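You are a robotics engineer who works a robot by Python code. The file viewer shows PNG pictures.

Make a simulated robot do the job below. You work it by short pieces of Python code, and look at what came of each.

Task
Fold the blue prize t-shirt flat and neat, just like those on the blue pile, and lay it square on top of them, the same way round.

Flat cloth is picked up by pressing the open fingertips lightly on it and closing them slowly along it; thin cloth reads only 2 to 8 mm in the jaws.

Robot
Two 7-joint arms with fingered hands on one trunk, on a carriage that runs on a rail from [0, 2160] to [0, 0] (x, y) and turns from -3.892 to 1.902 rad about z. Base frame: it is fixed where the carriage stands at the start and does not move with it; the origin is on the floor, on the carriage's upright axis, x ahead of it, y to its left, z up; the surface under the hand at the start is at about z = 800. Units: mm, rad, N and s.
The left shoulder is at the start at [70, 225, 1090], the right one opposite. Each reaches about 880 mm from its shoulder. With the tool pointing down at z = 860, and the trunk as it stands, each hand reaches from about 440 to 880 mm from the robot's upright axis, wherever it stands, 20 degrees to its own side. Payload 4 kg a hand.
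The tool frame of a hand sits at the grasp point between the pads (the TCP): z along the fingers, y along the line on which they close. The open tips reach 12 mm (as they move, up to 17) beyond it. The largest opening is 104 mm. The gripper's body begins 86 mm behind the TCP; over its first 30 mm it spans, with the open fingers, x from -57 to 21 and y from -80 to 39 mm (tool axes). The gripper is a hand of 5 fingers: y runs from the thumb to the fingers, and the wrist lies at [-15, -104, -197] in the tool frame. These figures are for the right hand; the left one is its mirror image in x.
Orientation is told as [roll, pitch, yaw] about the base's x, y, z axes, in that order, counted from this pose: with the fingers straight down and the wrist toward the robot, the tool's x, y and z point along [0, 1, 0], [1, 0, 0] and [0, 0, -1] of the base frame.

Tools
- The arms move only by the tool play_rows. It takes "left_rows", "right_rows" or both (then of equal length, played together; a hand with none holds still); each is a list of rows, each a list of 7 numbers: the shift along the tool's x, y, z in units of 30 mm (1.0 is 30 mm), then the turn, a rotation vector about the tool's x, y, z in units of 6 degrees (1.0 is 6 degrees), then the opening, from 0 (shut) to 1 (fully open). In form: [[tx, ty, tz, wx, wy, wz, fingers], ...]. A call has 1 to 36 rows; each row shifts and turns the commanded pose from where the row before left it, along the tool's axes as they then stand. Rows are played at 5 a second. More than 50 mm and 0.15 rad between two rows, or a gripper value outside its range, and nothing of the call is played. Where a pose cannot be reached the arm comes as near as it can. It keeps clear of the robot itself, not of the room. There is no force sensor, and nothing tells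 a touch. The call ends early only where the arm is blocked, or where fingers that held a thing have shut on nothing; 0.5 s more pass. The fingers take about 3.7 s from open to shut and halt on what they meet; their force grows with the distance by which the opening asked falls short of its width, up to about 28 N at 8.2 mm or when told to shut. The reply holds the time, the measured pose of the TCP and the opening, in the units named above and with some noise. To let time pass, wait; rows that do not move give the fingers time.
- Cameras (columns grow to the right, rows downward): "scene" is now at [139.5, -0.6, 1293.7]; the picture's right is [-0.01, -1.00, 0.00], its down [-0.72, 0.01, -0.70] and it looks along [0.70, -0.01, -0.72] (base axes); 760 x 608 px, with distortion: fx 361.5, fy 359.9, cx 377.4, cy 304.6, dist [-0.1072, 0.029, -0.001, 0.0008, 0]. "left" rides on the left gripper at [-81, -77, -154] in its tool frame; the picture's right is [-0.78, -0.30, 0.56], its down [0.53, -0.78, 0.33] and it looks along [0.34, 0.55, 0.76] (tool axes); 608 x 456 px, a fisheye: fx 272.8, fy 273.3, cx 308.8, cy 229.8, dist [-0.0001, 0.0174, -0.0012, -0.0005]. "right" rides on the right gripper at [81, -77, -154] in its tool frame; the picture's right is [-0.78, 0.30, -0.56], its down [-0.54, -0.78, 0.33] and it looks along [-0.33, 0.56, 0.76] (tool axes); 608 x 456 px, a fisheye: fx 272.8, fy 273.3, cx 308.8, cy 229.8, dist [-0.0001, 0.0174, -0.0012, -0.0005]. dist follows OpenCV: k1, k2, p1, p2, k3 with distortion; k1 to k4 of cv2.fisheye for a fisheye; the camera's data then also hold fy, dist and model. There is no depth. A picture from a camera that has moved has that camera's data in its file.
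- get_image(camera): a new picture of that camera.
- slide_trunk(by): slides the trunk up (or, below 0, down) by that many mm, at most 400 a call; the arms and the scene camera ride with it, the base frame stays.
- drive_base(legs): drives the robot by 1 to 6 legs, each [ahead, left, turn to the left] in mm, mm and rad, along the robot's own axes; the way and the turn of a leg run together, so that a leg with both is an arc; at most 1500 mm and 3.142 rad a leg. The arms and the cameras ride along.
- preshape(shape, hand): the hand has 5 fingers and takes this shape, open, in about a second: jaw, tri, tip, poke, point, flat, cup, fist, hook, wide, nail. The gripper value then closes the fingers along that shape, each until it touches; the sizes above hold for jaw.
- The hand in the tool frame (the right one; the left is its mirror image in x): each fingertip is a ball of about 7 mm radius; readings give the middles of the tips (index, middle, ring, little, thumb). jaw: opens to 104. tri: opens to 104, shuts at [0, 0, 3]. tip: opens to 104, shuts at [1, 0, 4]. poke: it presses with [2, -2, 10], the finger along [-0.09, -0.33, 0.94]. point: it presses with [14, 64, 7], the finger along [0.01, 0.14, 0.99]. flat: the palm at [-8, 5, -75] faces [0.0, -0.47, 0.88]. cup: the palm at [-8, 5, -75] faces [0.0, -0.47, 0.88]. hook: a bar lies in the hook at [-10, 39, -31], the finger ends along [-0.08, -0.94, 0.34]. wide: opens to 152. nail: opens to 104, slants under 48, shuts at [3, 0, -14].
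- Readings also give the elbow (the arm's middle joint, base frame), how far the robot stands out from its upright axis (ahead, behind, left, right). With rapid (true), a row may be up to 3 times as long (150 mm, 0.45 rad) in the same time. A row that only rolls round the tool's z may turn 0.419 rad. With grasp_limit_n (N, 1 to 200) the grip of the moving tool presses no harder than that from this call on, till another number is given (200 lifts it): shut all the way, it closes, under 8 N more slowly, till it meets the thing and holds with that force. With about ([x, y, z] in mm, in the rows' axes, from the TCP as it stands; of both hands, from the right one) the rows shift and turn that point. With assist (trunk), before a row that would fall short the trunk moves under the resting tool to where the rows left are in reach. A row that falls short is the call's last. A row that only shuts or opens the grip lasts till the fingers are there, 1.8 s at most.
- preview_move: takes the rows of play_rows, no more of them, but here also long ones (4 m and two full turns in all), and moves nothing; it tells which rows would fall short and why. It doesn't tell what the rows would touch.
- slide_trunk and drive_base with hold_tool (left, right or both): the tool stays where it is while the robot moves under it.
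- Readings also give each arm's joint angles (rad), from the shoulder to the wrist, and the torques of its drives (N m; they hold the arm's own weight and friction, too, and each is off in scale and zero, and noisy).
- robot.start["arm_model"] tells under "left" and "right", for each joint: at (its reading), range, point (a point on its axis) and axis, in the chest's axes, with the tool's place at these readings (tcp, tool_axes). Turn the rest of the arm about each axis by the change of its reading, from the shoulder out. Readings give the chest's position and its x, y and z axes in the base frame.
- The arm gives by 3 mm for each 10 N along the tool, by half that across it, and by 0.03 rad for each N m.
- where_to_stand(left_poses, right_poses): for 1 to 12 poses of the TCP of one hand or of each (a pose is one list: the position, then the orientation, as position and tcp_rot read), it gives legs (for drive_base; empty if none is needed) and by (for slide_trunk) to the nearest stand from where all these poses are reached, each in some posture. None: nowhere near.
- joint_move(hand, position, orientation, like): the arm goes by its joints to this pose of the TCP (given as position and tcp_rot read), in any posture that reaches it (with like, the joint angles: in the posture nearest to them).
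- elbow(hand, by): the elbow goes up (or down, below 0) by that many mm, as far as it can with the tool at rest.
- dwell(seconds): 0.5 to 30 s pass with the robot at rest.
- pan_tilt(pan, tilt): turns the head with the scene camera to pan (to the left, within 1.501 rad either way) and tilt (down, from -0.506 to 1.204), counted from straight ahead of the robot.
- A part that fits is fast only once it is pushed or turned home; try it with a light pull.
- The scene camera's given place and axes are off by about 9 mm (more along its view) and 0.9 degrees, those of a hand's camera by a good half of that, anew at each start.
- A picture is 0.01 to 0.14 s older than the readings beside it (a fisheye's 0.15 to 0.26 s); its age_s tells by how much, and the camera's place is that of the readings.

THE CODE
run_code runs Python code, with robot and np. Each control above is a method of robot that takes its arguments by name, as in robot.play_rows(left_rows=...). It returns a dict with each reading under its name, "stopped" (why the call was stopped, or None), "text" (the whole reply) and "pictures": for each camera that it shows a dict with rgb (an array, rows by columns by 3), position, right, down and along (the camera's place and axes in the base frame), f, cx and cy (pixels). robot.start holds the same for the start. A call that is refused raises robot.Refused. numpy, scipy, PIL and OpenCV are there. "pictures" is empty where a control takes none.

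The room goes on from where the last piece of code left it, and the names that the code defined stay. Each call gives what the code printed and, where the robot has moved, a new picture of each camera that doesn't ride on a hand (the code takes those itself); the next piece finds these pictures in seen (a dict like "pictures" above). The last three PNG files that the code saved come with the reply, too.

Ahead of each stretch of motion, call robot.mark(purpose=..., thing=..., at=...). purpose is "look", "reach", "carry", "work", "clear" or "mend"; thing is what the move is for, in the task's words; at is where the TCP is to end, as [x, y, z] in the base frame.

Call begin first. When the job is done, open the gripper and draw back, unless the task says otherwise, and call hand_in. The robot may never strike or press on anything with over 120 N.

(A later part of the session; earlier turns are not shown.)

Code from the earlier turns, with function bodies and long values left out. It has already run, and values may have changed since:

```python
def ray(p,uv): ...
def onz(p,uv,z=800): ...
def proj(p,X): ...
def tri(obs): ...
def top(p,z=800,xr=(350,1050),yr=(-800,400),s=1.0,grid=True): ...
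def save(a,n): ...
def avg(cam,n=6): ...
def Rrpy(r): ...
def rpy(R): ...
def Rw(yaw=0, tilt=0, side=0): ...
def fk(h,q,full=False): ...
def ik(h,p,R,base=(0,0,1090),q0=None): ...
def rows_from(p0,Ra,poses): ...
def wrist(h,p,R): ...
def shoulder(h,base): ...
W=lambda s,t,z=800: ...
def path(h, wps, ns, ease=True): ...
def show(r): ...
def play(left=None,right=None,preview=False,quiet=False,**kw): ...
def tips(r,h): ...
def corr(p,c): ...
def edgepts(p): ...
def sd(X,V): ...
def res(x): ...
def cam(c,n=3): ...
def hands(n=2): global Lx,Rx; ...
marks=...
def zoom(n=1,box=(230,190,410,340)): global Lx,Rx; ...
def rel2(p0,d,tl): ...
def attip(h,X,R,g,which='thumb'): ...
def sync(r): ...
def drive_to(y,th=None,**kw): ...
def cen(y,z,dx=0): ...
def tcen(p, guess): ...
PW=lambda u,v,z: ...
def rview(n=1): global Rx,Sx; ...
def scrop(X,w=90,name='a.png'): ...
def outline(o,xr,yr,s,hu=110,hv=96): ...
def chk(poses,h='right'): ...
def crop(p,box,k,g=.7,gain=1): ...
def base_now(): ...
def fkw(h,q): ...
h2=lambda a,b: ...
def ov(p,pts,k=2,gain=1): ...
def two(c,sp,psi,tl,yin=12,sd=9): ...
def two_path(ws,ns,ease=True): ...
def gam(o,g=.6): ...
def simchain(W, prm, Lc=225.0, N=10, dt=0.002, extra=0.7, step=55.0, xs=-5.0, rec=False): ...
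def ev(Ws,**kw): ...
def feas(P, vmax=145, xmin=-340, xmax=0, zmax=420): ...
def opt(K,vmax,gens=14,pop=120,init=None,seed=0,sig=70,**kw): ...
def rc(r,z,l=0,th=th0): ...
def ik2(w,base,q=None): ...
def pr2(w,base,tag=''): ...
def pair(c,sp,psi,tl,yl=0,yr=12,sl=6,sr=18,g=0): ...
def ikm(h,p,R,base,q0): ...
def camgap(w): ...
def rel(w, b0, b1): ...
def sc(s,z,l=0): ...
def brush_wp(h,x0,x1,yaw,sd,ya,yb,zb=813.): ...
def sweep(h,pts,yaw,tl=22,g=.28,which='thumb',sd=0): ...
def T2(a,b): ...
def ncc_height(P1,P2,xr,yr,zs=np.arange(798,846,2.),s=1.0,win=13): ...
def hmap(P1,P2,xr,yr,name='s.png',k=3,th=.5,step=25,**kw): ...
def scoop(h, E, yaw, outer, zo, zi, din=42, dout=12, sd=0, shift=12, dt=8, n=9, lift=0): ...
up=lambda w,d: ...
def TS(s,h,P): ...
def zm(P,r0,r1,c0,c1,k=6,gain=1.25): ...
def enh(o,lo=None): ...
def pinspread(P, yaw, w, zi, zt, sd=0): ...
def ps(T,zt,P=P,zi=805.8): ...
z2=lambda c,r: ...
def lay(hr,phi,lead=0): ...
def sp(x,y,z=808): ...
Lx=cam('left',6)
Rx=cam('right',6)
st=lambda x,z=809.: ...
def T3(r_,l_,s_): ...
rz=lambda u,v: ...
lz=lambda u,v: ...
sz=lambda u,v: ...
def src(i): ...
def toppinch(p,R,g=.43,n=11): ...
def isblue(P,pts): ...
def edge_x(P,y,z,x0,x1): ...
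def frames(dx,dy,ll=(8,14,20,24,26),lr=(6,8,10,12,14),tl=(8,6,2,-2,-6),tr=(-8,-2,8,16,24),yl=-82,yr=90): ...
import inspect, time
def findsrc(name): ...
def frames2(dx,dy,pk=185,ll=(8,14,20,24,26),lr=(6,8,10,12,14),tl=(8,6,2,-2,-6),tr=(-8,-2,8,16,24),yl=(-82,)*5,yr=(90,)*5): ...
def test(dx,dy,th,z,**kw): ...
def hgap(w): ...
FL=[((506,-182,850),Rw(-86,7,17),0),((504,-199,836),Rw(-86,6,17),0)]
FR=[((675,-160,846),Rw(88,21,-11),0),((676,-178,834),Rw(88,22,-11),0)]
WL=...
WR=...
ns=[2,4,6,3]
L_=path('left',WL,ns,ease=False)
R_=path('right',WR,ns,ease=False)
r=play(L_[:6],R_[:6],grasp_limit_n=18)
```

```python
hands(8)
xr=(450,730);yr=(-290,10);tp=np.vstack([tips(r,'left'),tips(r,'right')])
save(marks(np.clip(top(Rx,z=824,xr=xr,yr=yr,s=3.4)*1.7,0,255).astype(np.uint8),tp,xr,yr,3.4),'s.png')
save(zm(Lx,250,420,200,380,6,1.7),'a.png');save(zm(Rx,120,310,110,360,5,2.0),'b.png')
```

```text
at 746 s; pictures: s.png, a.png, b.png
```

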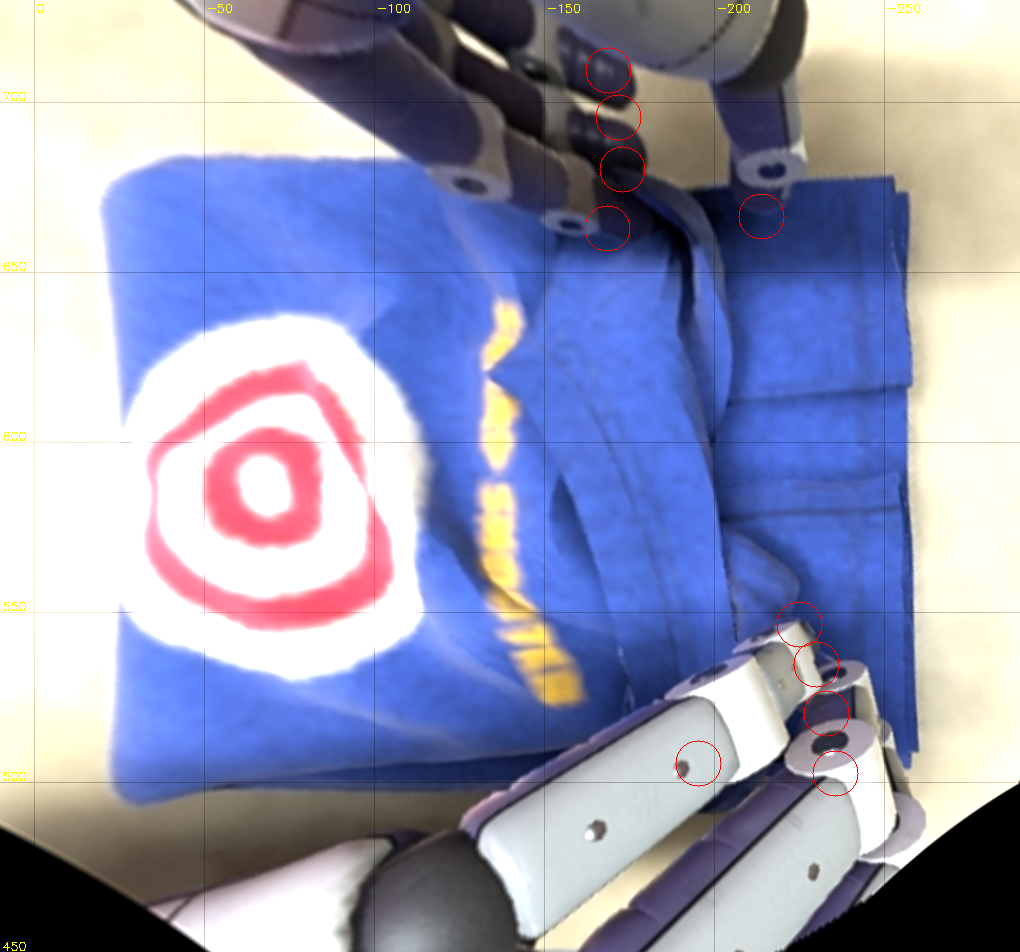

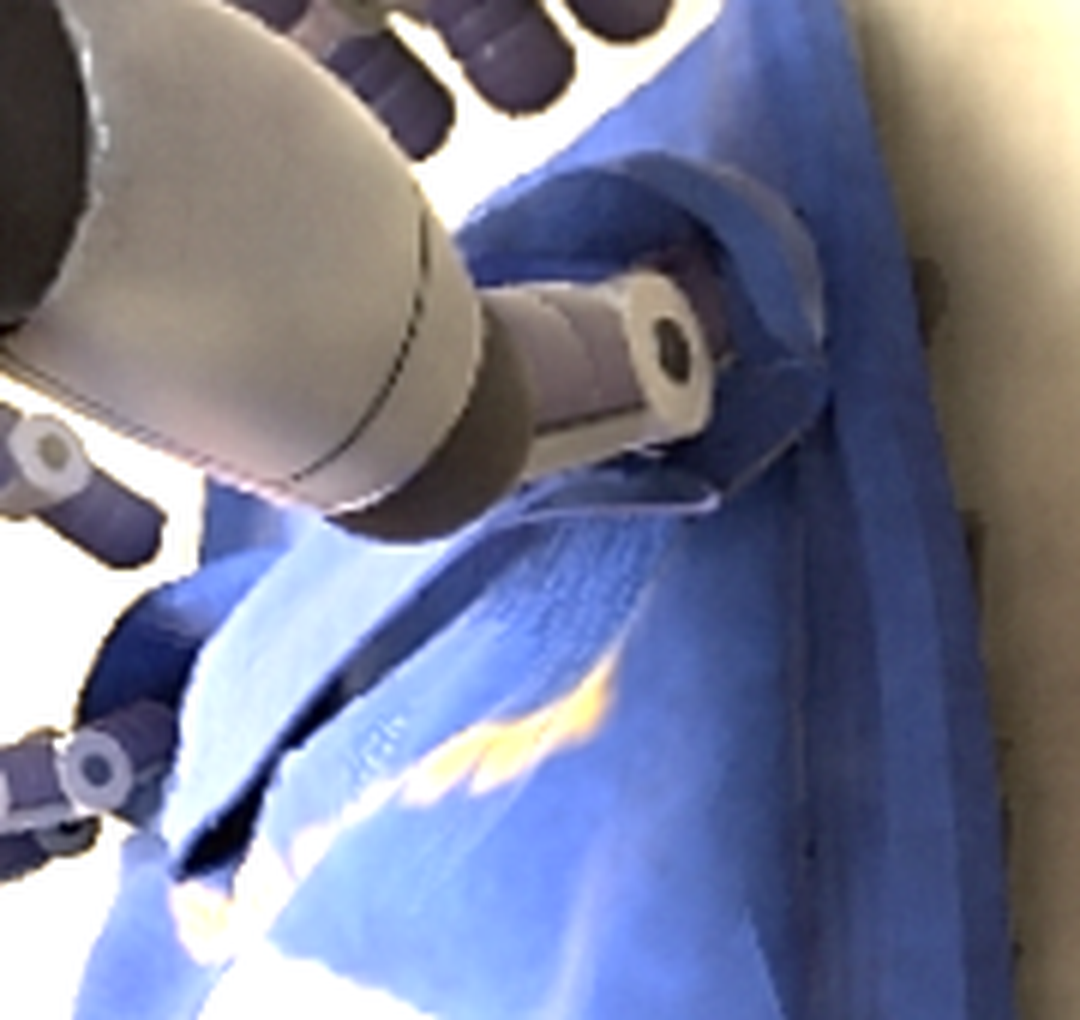

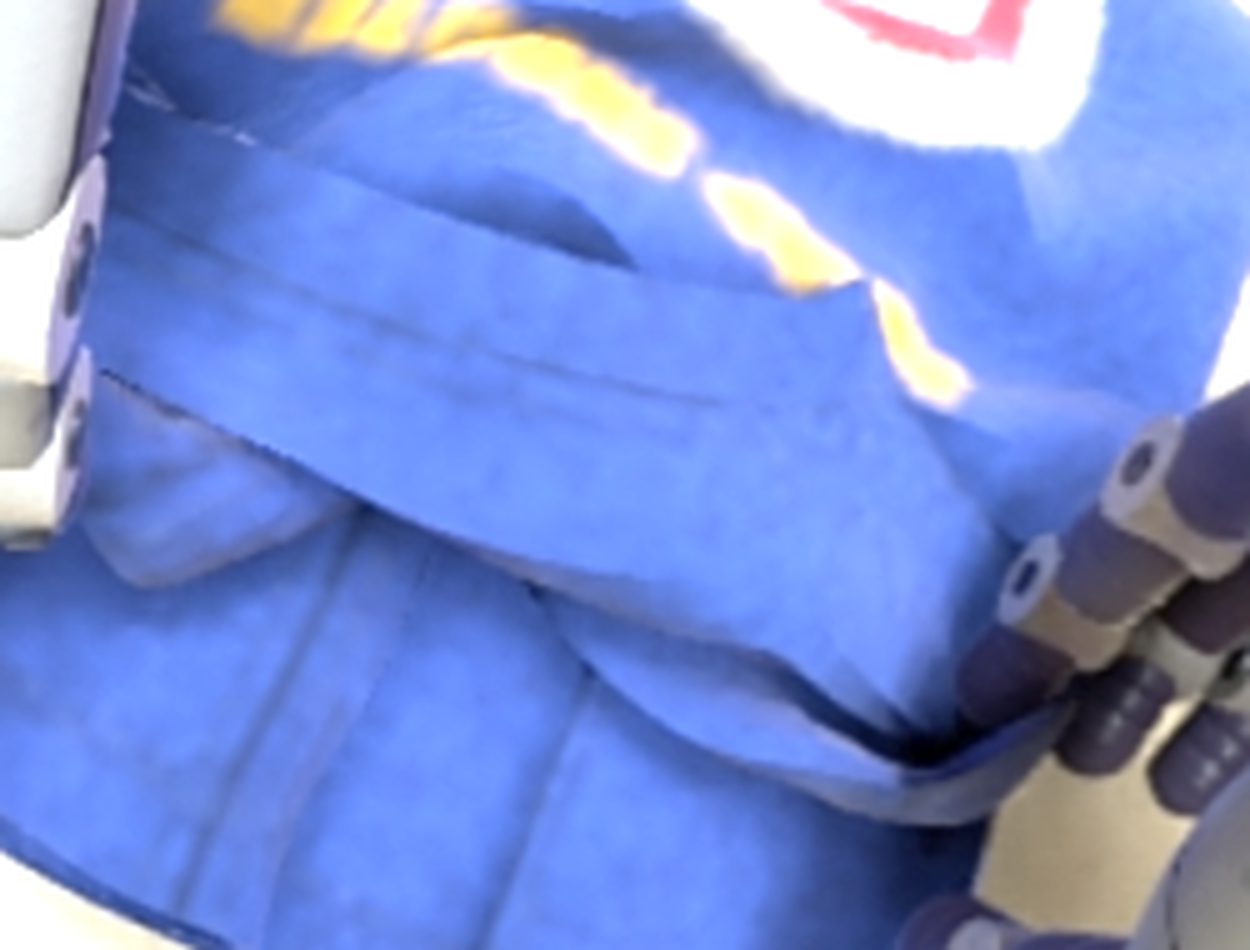

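```python
WL=[attip('left',(507,-220,828),Rw(-86,20,15),.25),attip('left',(508,-238,836),Rw(-86,20,15),.25),attip('left',(505,-240,872),Rw(-82,20,15),.28)]
WR=[attip('right',(671,-202,825),Rw(88,-10,-6),.25,'finger'),attip('right',(672,-222,832),Rw(88,-10,-6),.25,'finger'),attip('right',(680,-226,880),Rw(88,-8,-6),.28,'finger')]
ns=[4,2,3]
L_=path('left',WL,ns,ease=False);R_=path('right',WR,ns,ease=False)
print([round(hgap(w)) for w in zip(L_,R_)])
r=play(L_,R_,preview=True)
if 'every row' in r['text']:
    r=play(L_,R_)
    time.sleep(.6);hands(6)
    xr=(450,730);yr=(-310,10);tp=np.vstack([tips(r,'left'),tips(r,'right')])
    save(marks(np.clip(top(Rx,z=824,xr=xr,yr=yr,s=3.4)*1.7,0,255).astype(np.uint8),tp,xr,yr,3.4),'s.png')
```

```text
[60, 60, 60, 61, 61, 61, 65, 70, 77]
left_rows 9 max mm 15.8 max rad 0.023
right_rows 9 max mm 21.8 max rad 0.012
every row is in reach
left [ 507.6 -260.1  882.3] err [ 0.6 -0.4  0. ] rot [0.002 0.    0.   ] open 29.0 q [1.389, -0.054, -1.632, 1.443, 0.939, -0.538, 0.253]
right [ 677.  -248.4  886.1] err [ 0.6 -1.2 -0.7] rot [-0.001 -0.     0.   ] open 29.0 q [1.391, 0.709, -1.274, 1.014, 1.803, -1.388, -1.271]
t 748.6 stopped None chest [0.2, 4.1, 1118.3] [-0.9, 5.4, 0.052]
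at 749 s; pictures: scene, a.png, b.png, s.png
```

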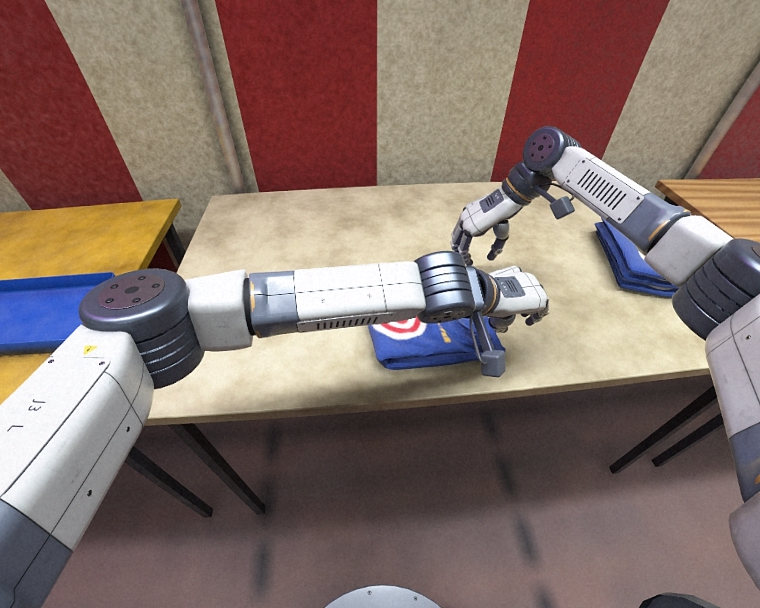

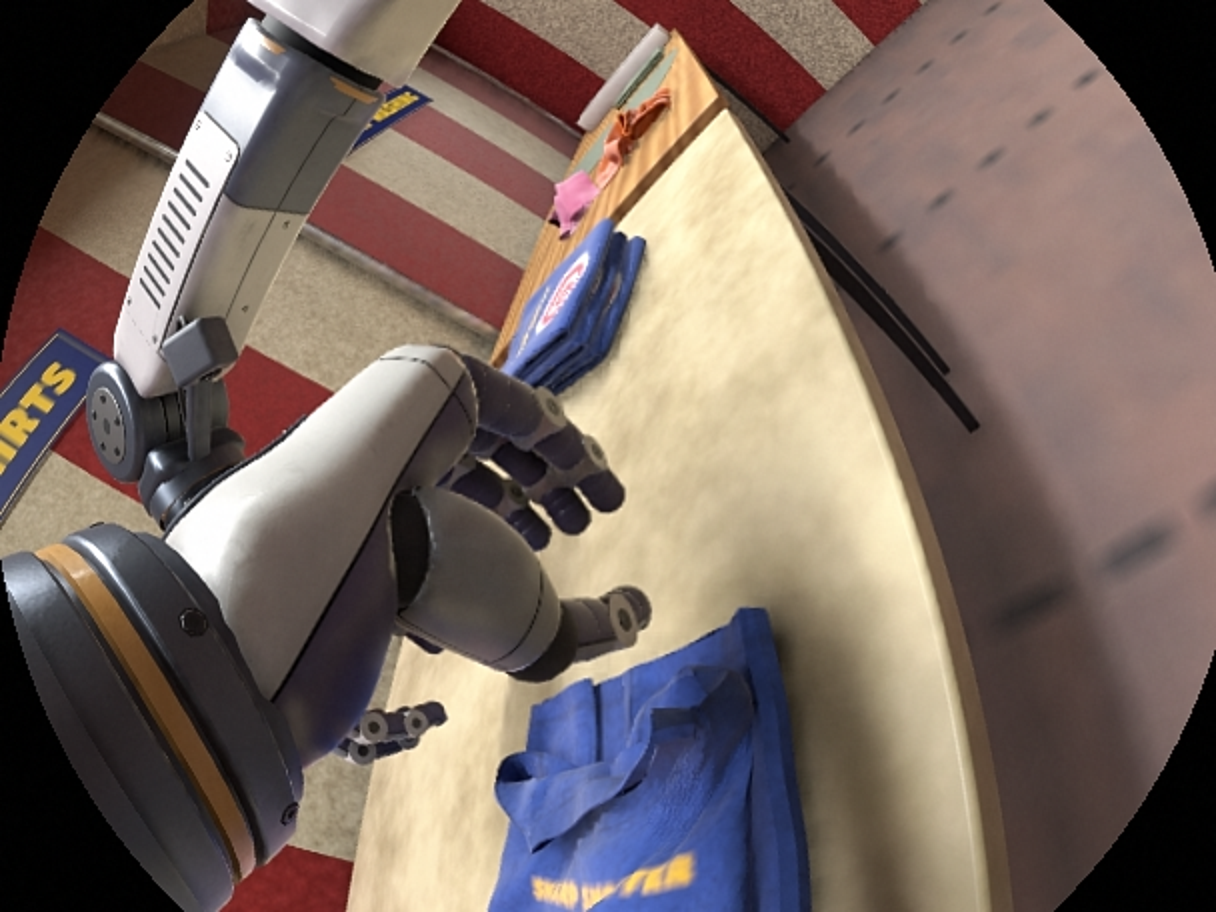

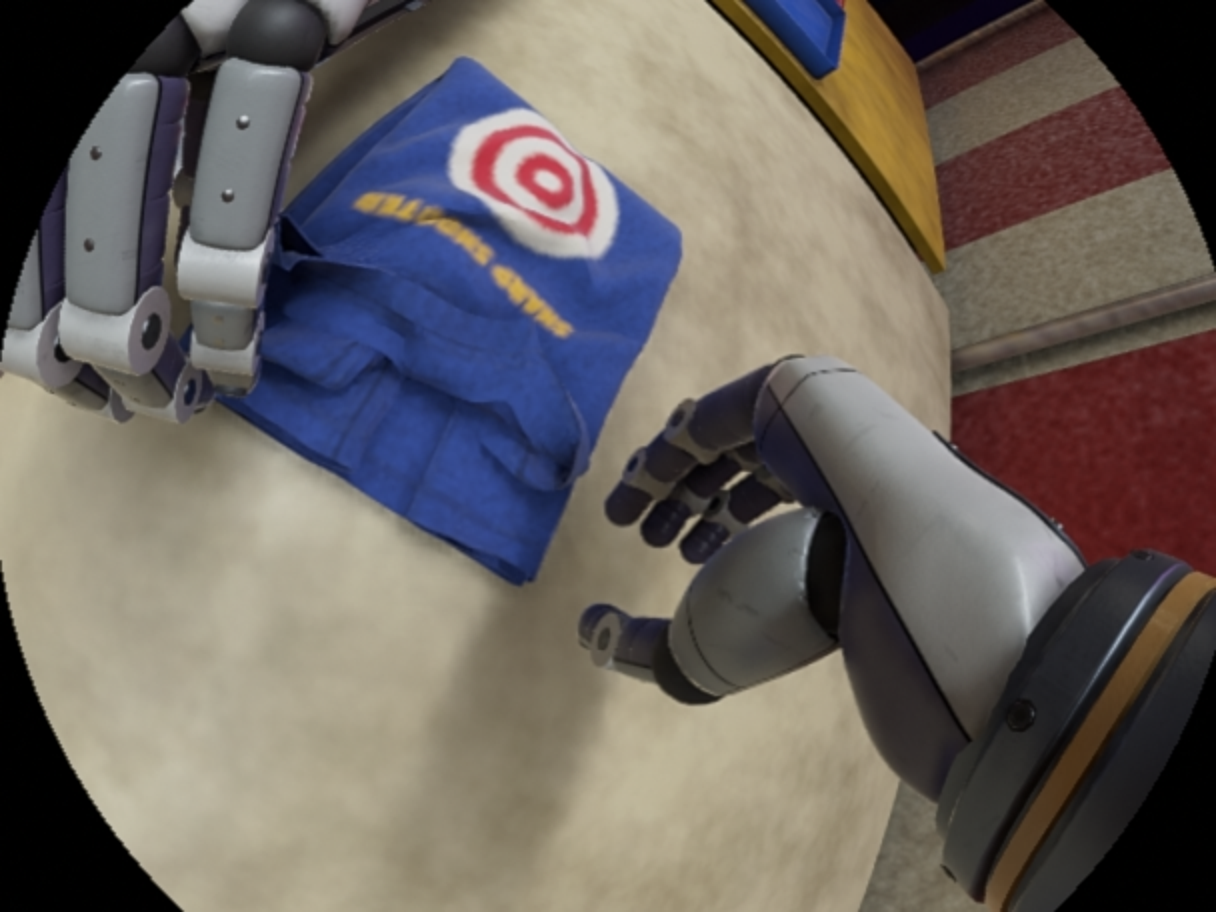

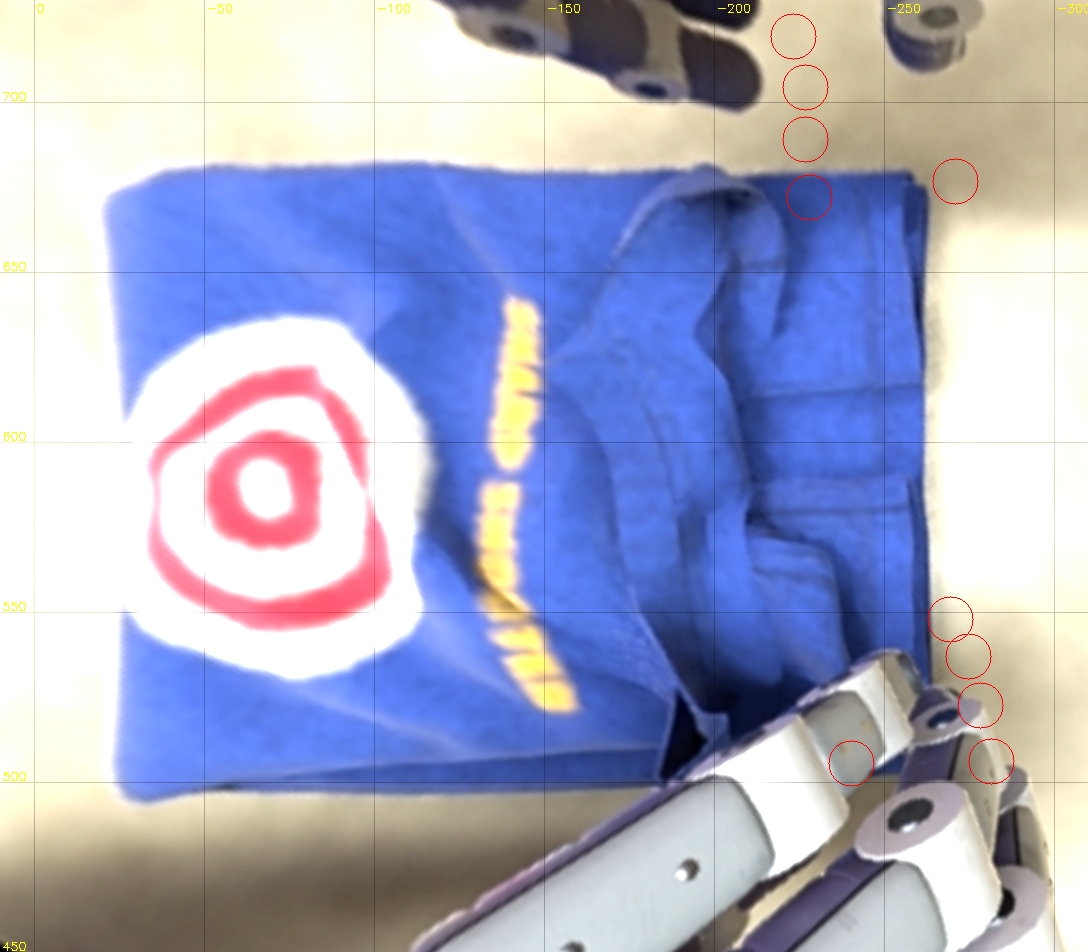

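```python
hands(8)
save(zm(Lx,290,456,230,420,6,1.6),'a.png');save(zm(Rx,80,300,100,320,5,1.9),'b.png')
Z,C=hmap(Rx,Lx,(480,700),(-275,-120),name='s.png',k=5,step=10)
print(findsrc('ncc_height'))
```

```text
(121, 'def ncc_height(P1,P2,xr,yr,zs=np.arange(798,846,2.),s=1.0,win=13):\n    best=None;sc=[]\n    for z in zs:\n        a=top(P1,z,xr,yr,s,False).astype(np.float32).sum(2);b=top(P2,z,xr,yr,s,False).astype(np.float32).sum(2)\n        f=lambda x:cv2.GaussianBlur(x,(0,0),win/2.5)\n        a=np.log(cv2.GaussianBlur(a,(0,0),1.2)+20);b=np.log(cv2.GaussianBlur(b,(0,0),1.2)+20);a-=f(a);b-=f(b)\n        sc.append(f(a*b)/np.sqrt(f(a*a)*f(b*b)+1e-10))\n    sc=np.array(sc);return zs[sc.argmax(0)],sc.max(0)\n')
at 749 s; pictures: a.png, b.png, s.png
```

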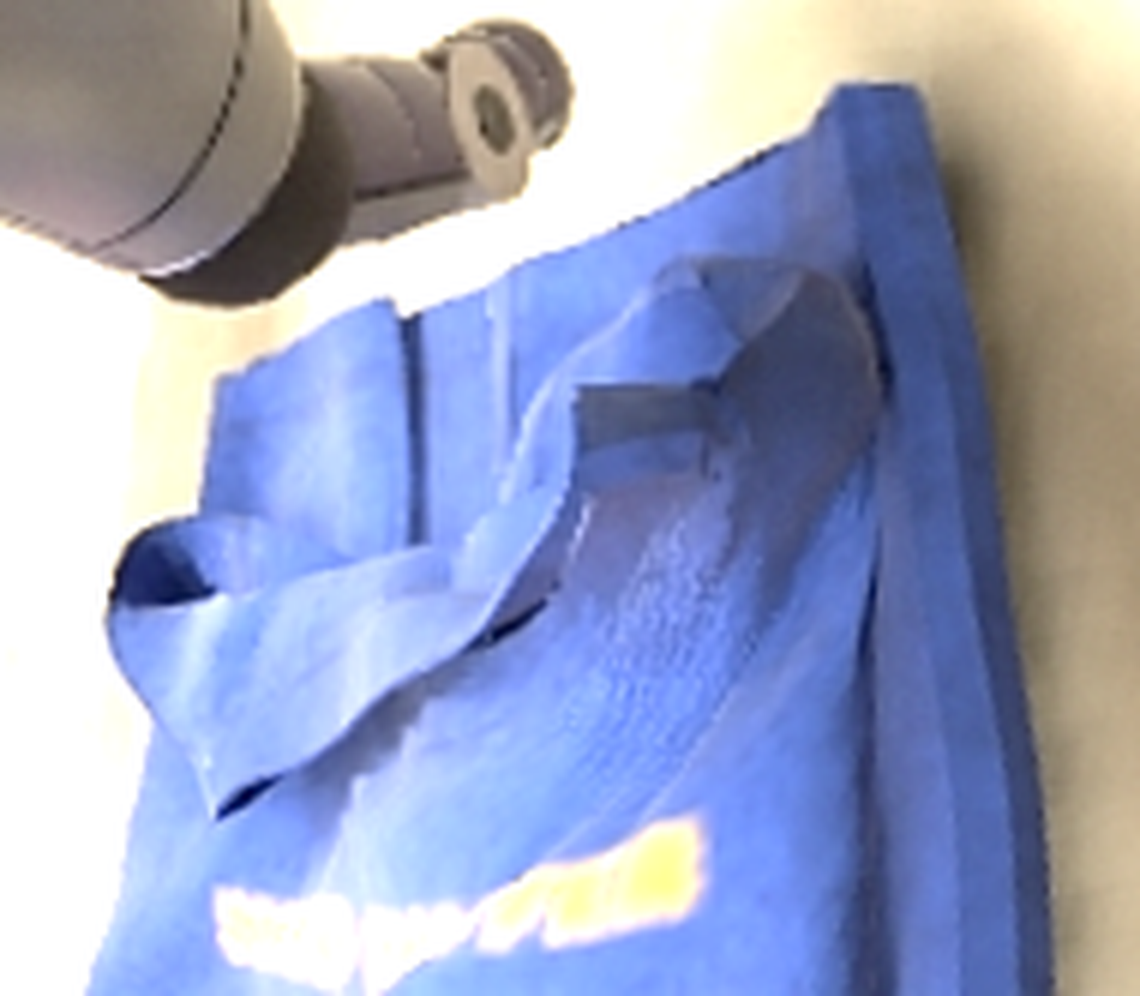

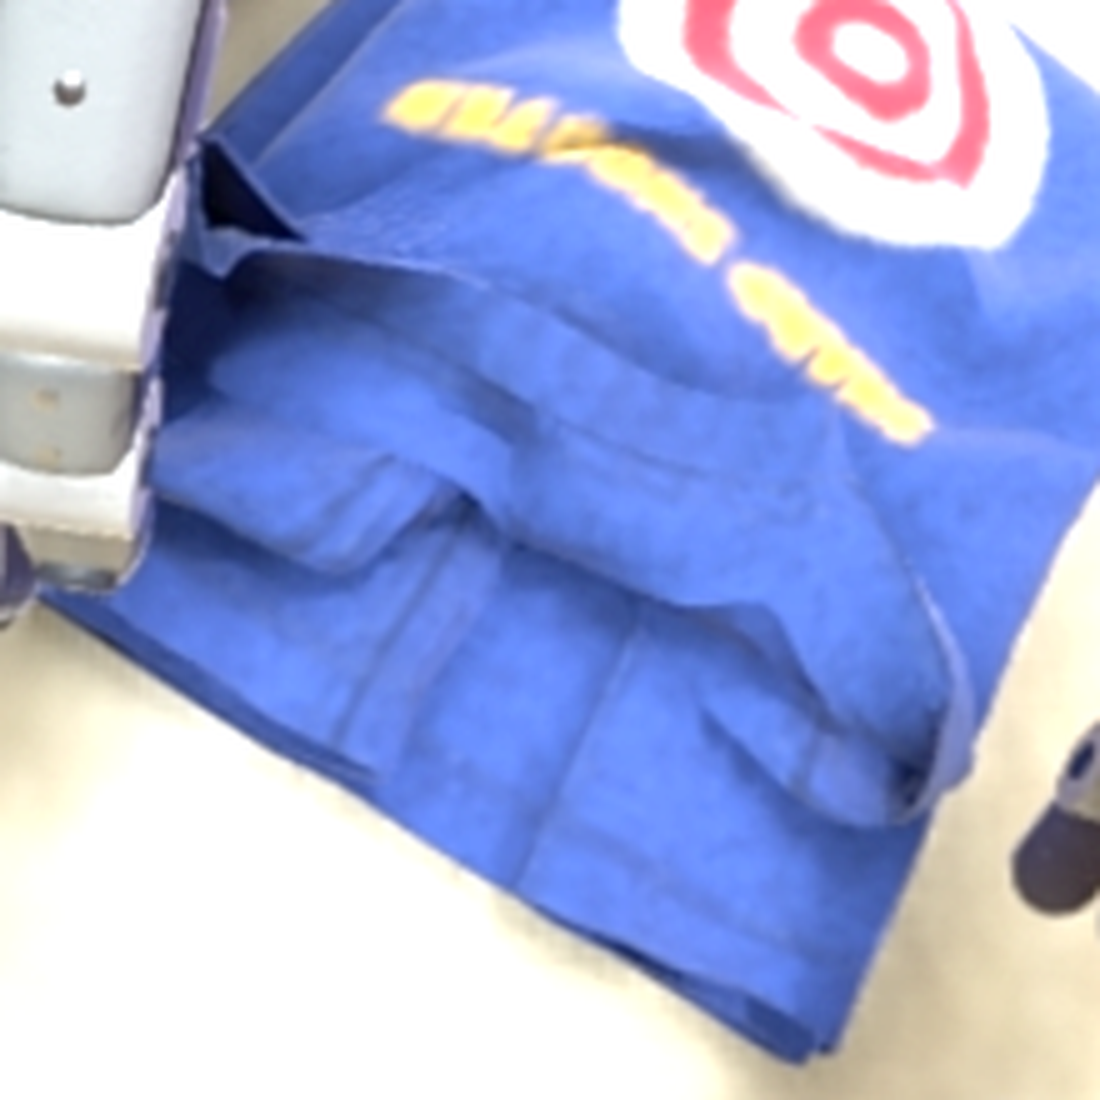

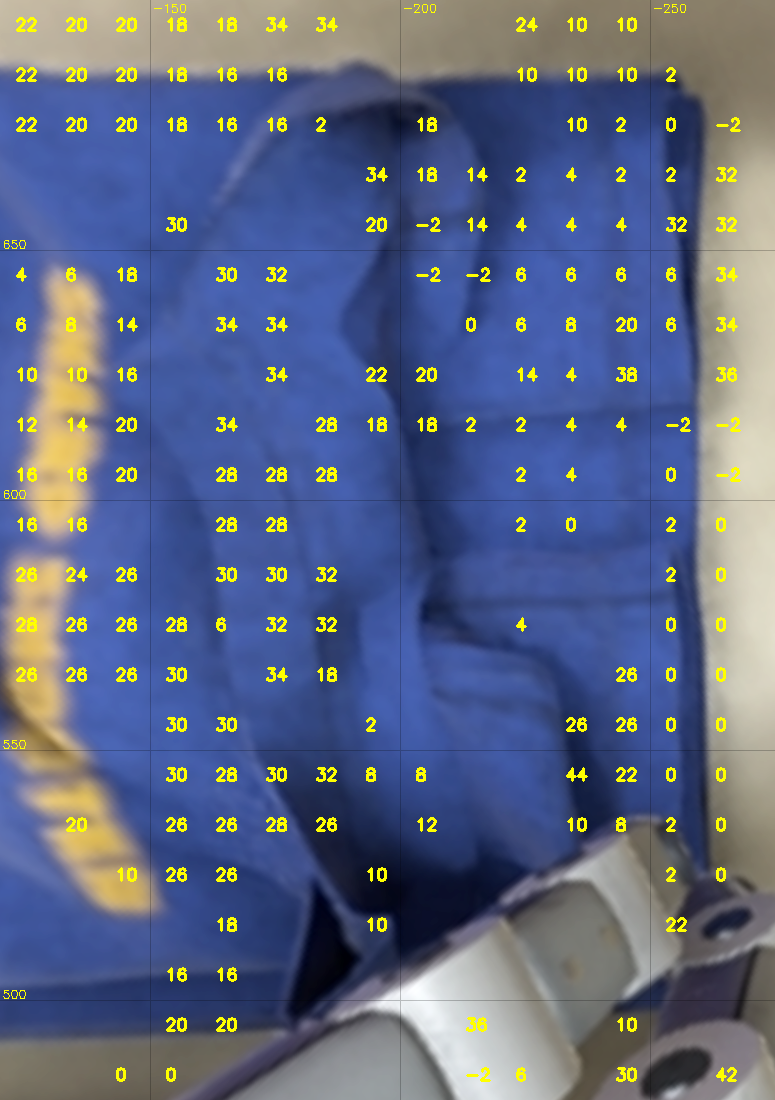

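```python
print('far neck',T3((267,160),(266.3,426.7),None),'near neck',T3((142,107),(326.3,354.2),None))
Rb=Rw(88,-11,-3)
WR=[attip('right',(660,-165,880),Rw(88,-10,-5),.45,'finger'),attip('right',(617,-128,858),Rb,.6,'finger'),attip('right',(615,-128,829),Rb,.6,'finger')]
WL=[((485,-170,905),Rw(-78,20,14),.28),((470,-60,915),Rw(-70,20,12),.28),((470,-10,915),Rw(-66,20,10),.28)]
ns=[4,4,3]
L_=path('left',WL,ns);R_=path('right',WR,ns)
print([round(hgap(w)) for w in zip(L_,R_)])
r=play(L_,R_,preview=True)
if 'every row' in r['text']:
    robot.mark(purpose='reach',thing='blue prize t-shirt (turned-back collar)',at=[float(v) for v in WR[-1][0]])
    r=play(L_,R_)
    time.sleep(.6);hands(4);print(tips(r,'right').round(1))
```

```text
far neck (array([ 622. , -155.5,  832.1]), array([0.1, 0.1])) near neck (array([ 511.5, -204.5,  856.3]), array([3.3, 3.3]))
[78, 79, 83, 88, 98, 113, 127, 142, 156, 165, 169]
left_rows 11 max mm 35.2 max rad 0.038
right_rows 11 max mm 20.3 max rad 0.011
every row is in reach
left [470.7 -10.3 915.5] err [ 0.7 -0.3  0.5] rot [ 0.002 -0.005 -0.   ] open 29.0 q [1.351, 0.682, -1.511, 2.162, 0.813, -0.719, 0.492]
right [ 611.7 -165.9  839.4] err [ 0.7 -0.8 -0.8] rot [ 0.005 -0.002 -0.002] open 61.8 q [1.314, 0.735, -1.354, 1.374, 1.707, -1.248, -0.937]
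t 752.1 stopped None chest [-0.0, 4.1, 1118.8] [-0.9, 5.4, 0.052]
[[ 607.4 -129.3  827.4]
 [ 623.9 -129.4  829.3]
 [ 640.8 -128.4  833.2]
 [ 655.3 -124.5  845.9]
 [ 610.3 -204.1  843.6]]
at 752 s; pictures: scene, a.png, b.png
```

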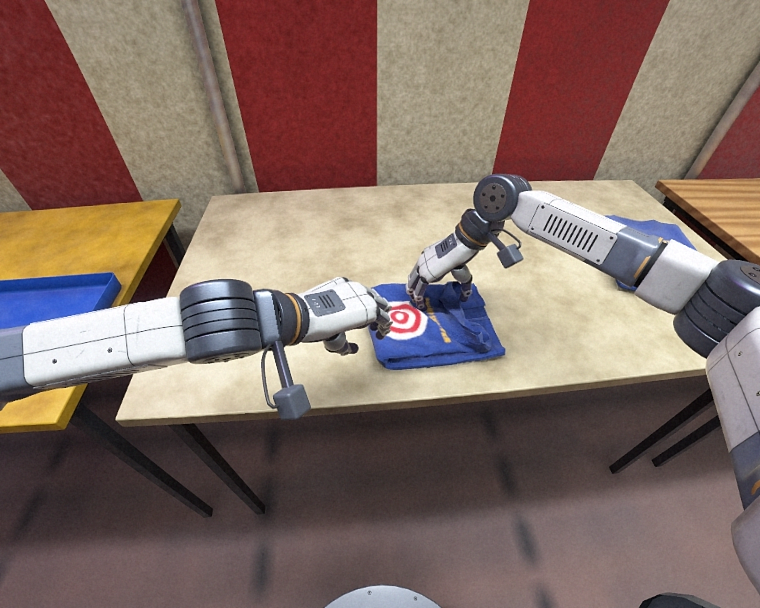

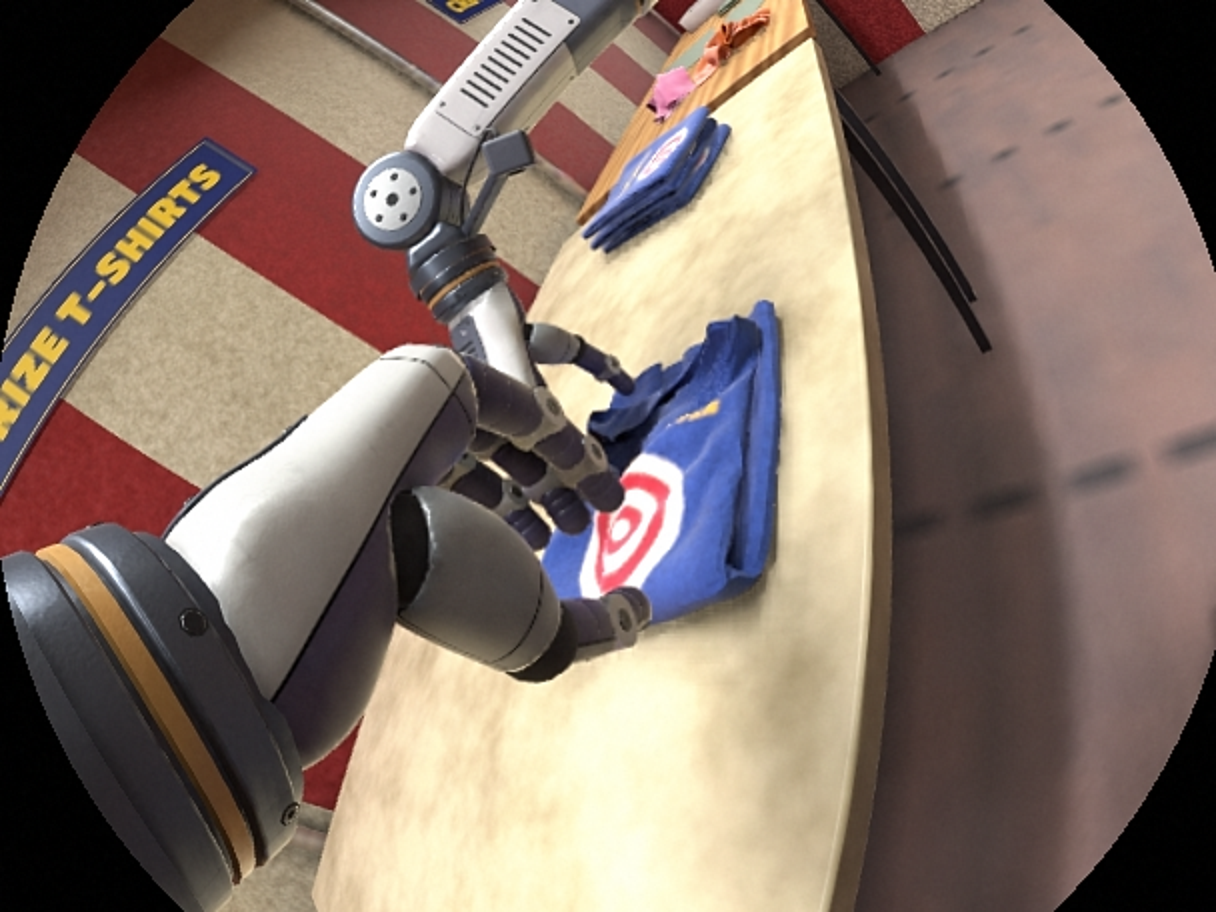

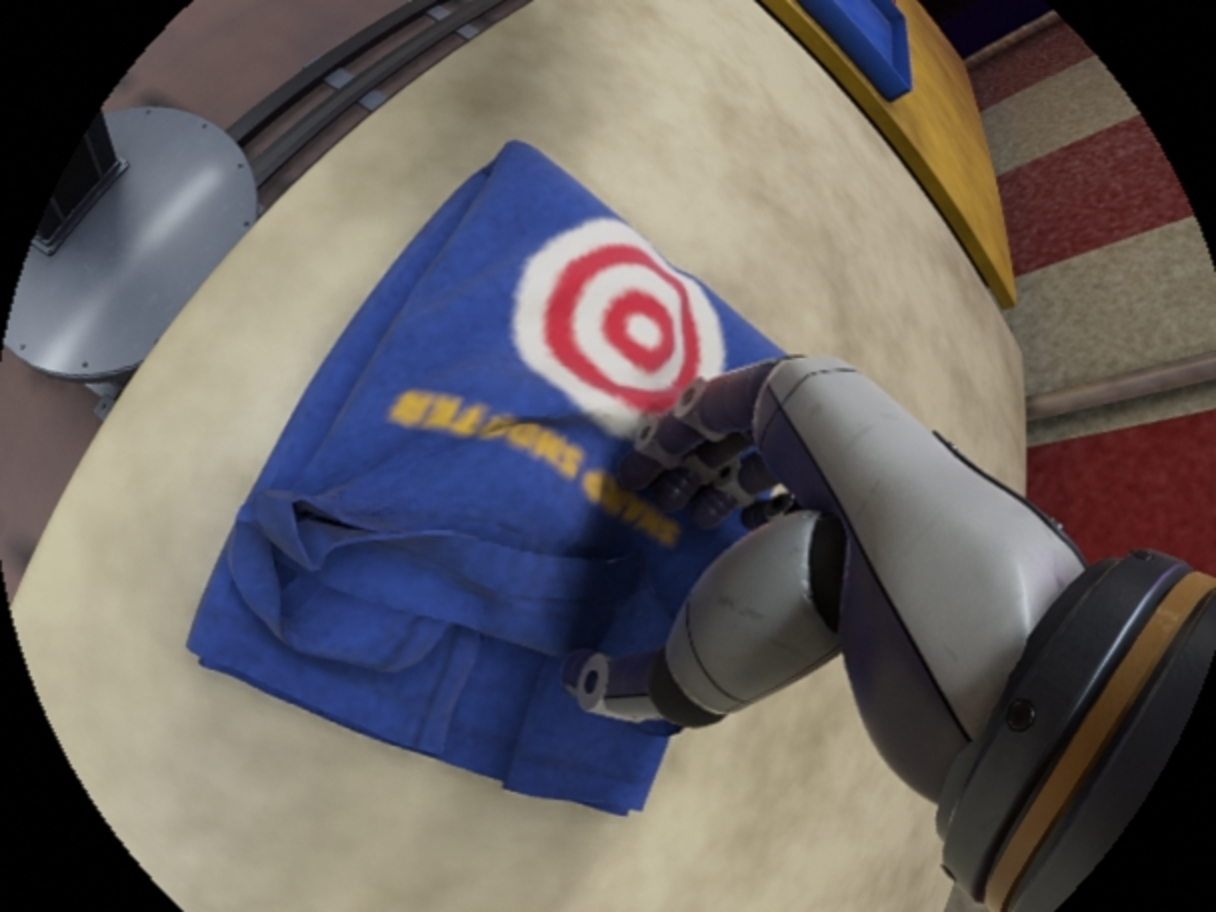

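```python
WR=[attip('right',X,Rb,.6,'finger') for X in [(616,-150,826.5),(617,-200,826),(618,-232,823.5),(619,-262,822.5),(622,-270,872)]]
R_=path('right',WR,[2,4,3,3,3],ease=False)
r=play(None,R_,preview=True)
if 'every row' in r['text']:
    robot.mark(purpose='work',thing='blue prize t-shirt (wipe the collar flat)',at=[float(v) for v in WR[-2][0]])
    r=play(None,R_)
    time.sleep(.6);hands(5);S=cam('scene',5)
    xr=(450,730);yr=(-310,10)
    save(np.hstack([np.clip(top(P,z=822,xr=xr,yr=yr,s=2.8)*g_,0,255).astype(np.uint8) for P,g_ in [(Rx,1.6),(S,1.25)]]),'s.png')
```

```text
right_rows 15 max mm 24.0 max rad 0.0
every row is in reach
left [470.7 -10.3 915.4] err [ 0.7 -0.3  0.4] rot [ 0.004 -0.004 -0.   ] open 29.0 q [1.351, 0.682, -1.511, 2.161, 0.813, -0.719, 0.492]
right [ 618.5 -307.4  882.5] err [ 0.5 -0.3 -0.7] rot [ 0.005 -0.004 -0.001] open 62.1 q [1.349, 0.918, -1.267, 1.237, 1.812, -1.431, -1.225]
t 755.7 stopped None chest [-0.1, 4.3, 1118.9] [-0.9, 5.4, 0.052]
at 756 s; pictures: scene, a.png, b.png, s.png
```

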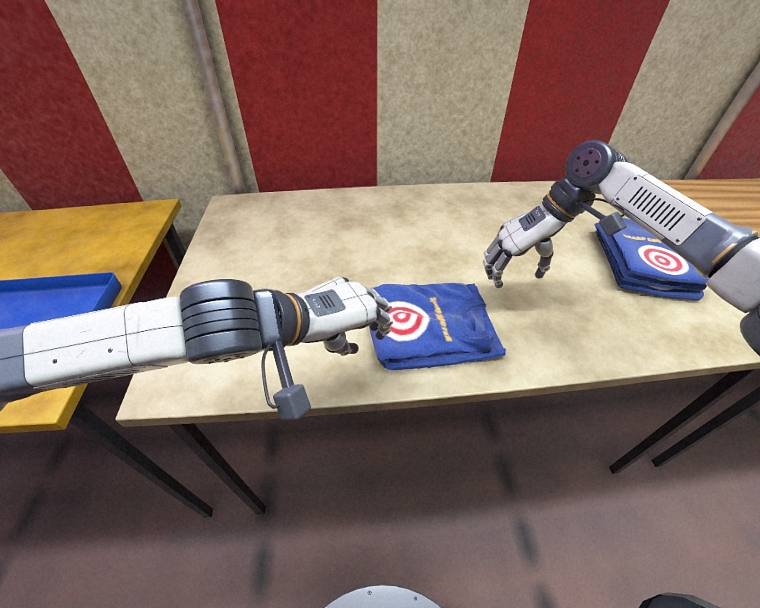

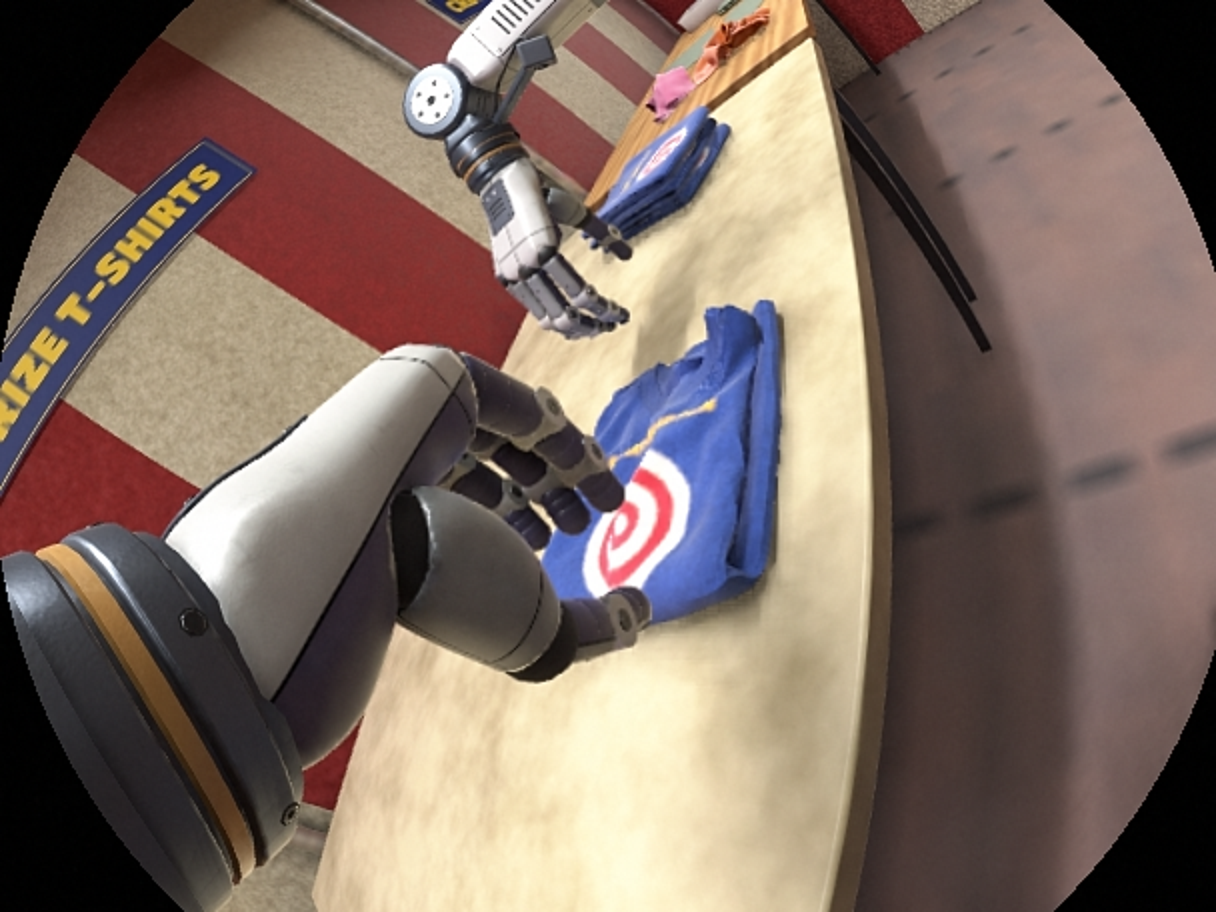

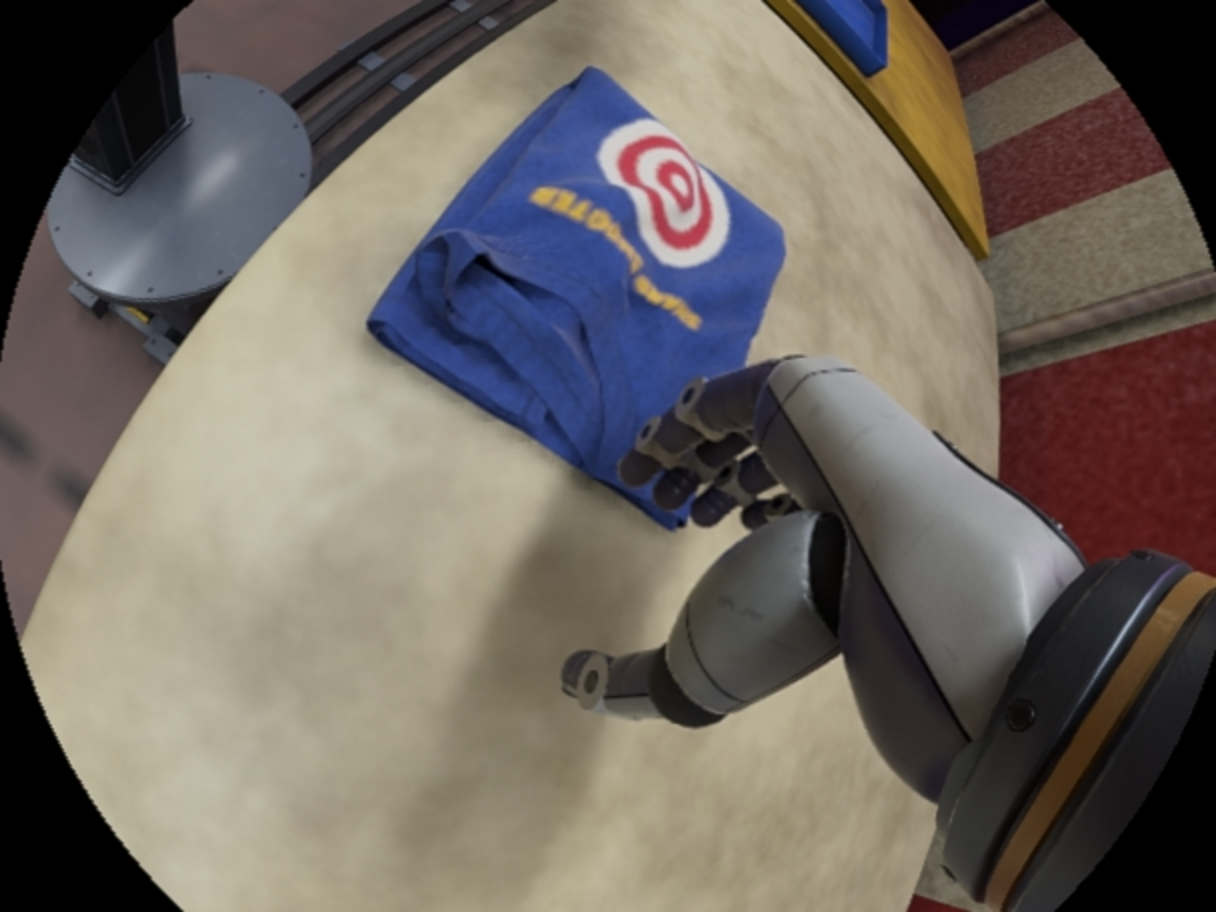

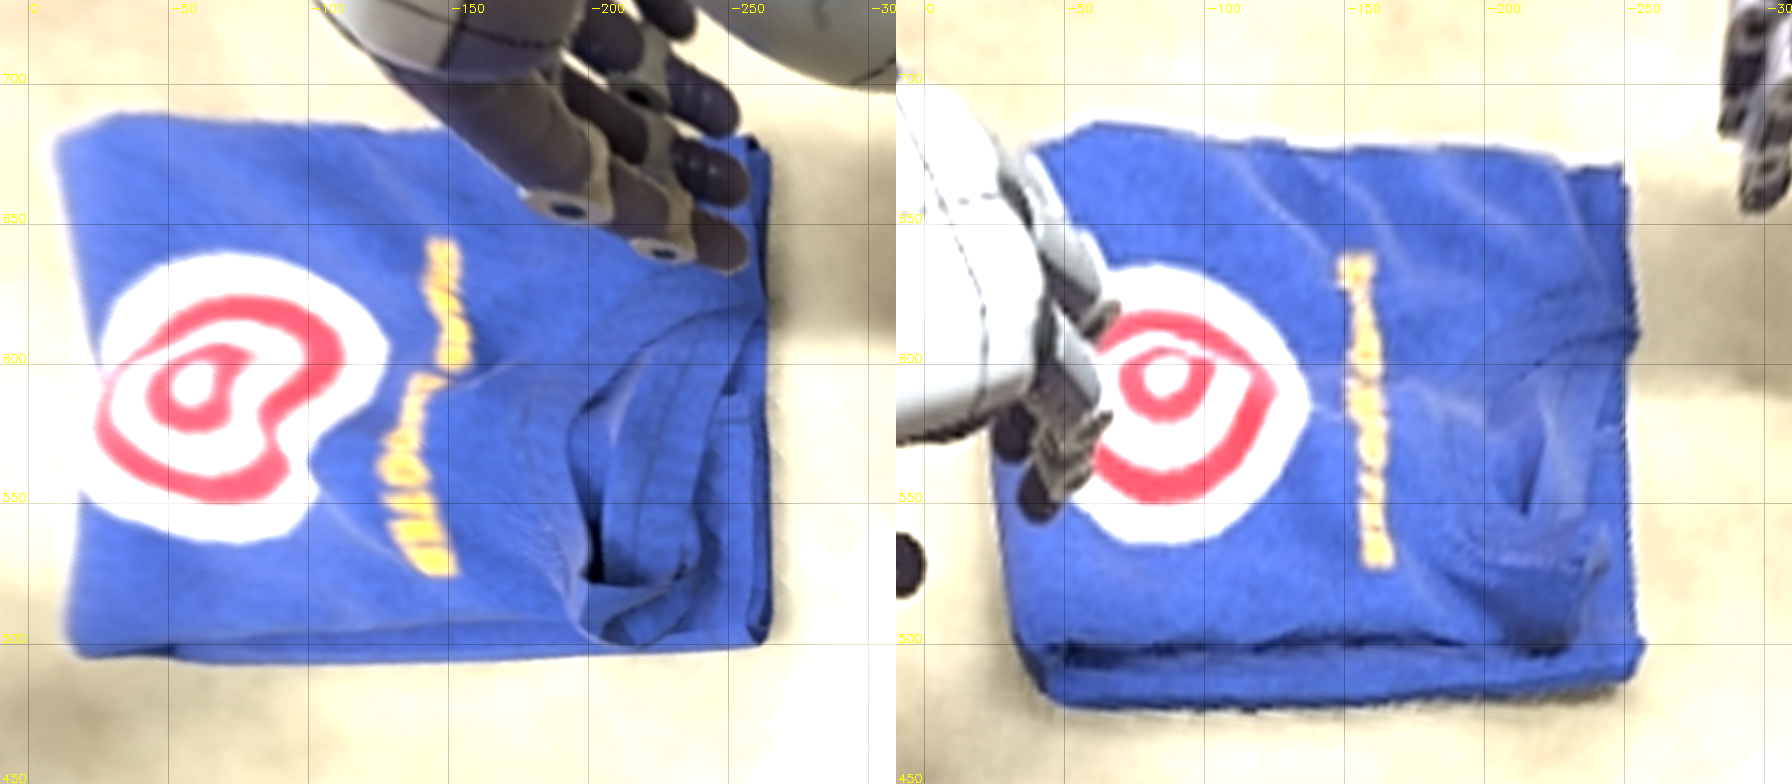

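```python
hands(8);S=cam('scene',8)
save(zm(Rx,25,275,170,405,4,1.9),'b.png');save(zm(Lx,135,325,265,405,6,1.5),'a.png')
Z,C=hmap(Rx,S,(470,700),(-275,-10),name='s.png',k=4,step=12,zs=np.arange(798,866,2.))
```

```text
at 756 s; pictures: b.png, a.png, s.png
```

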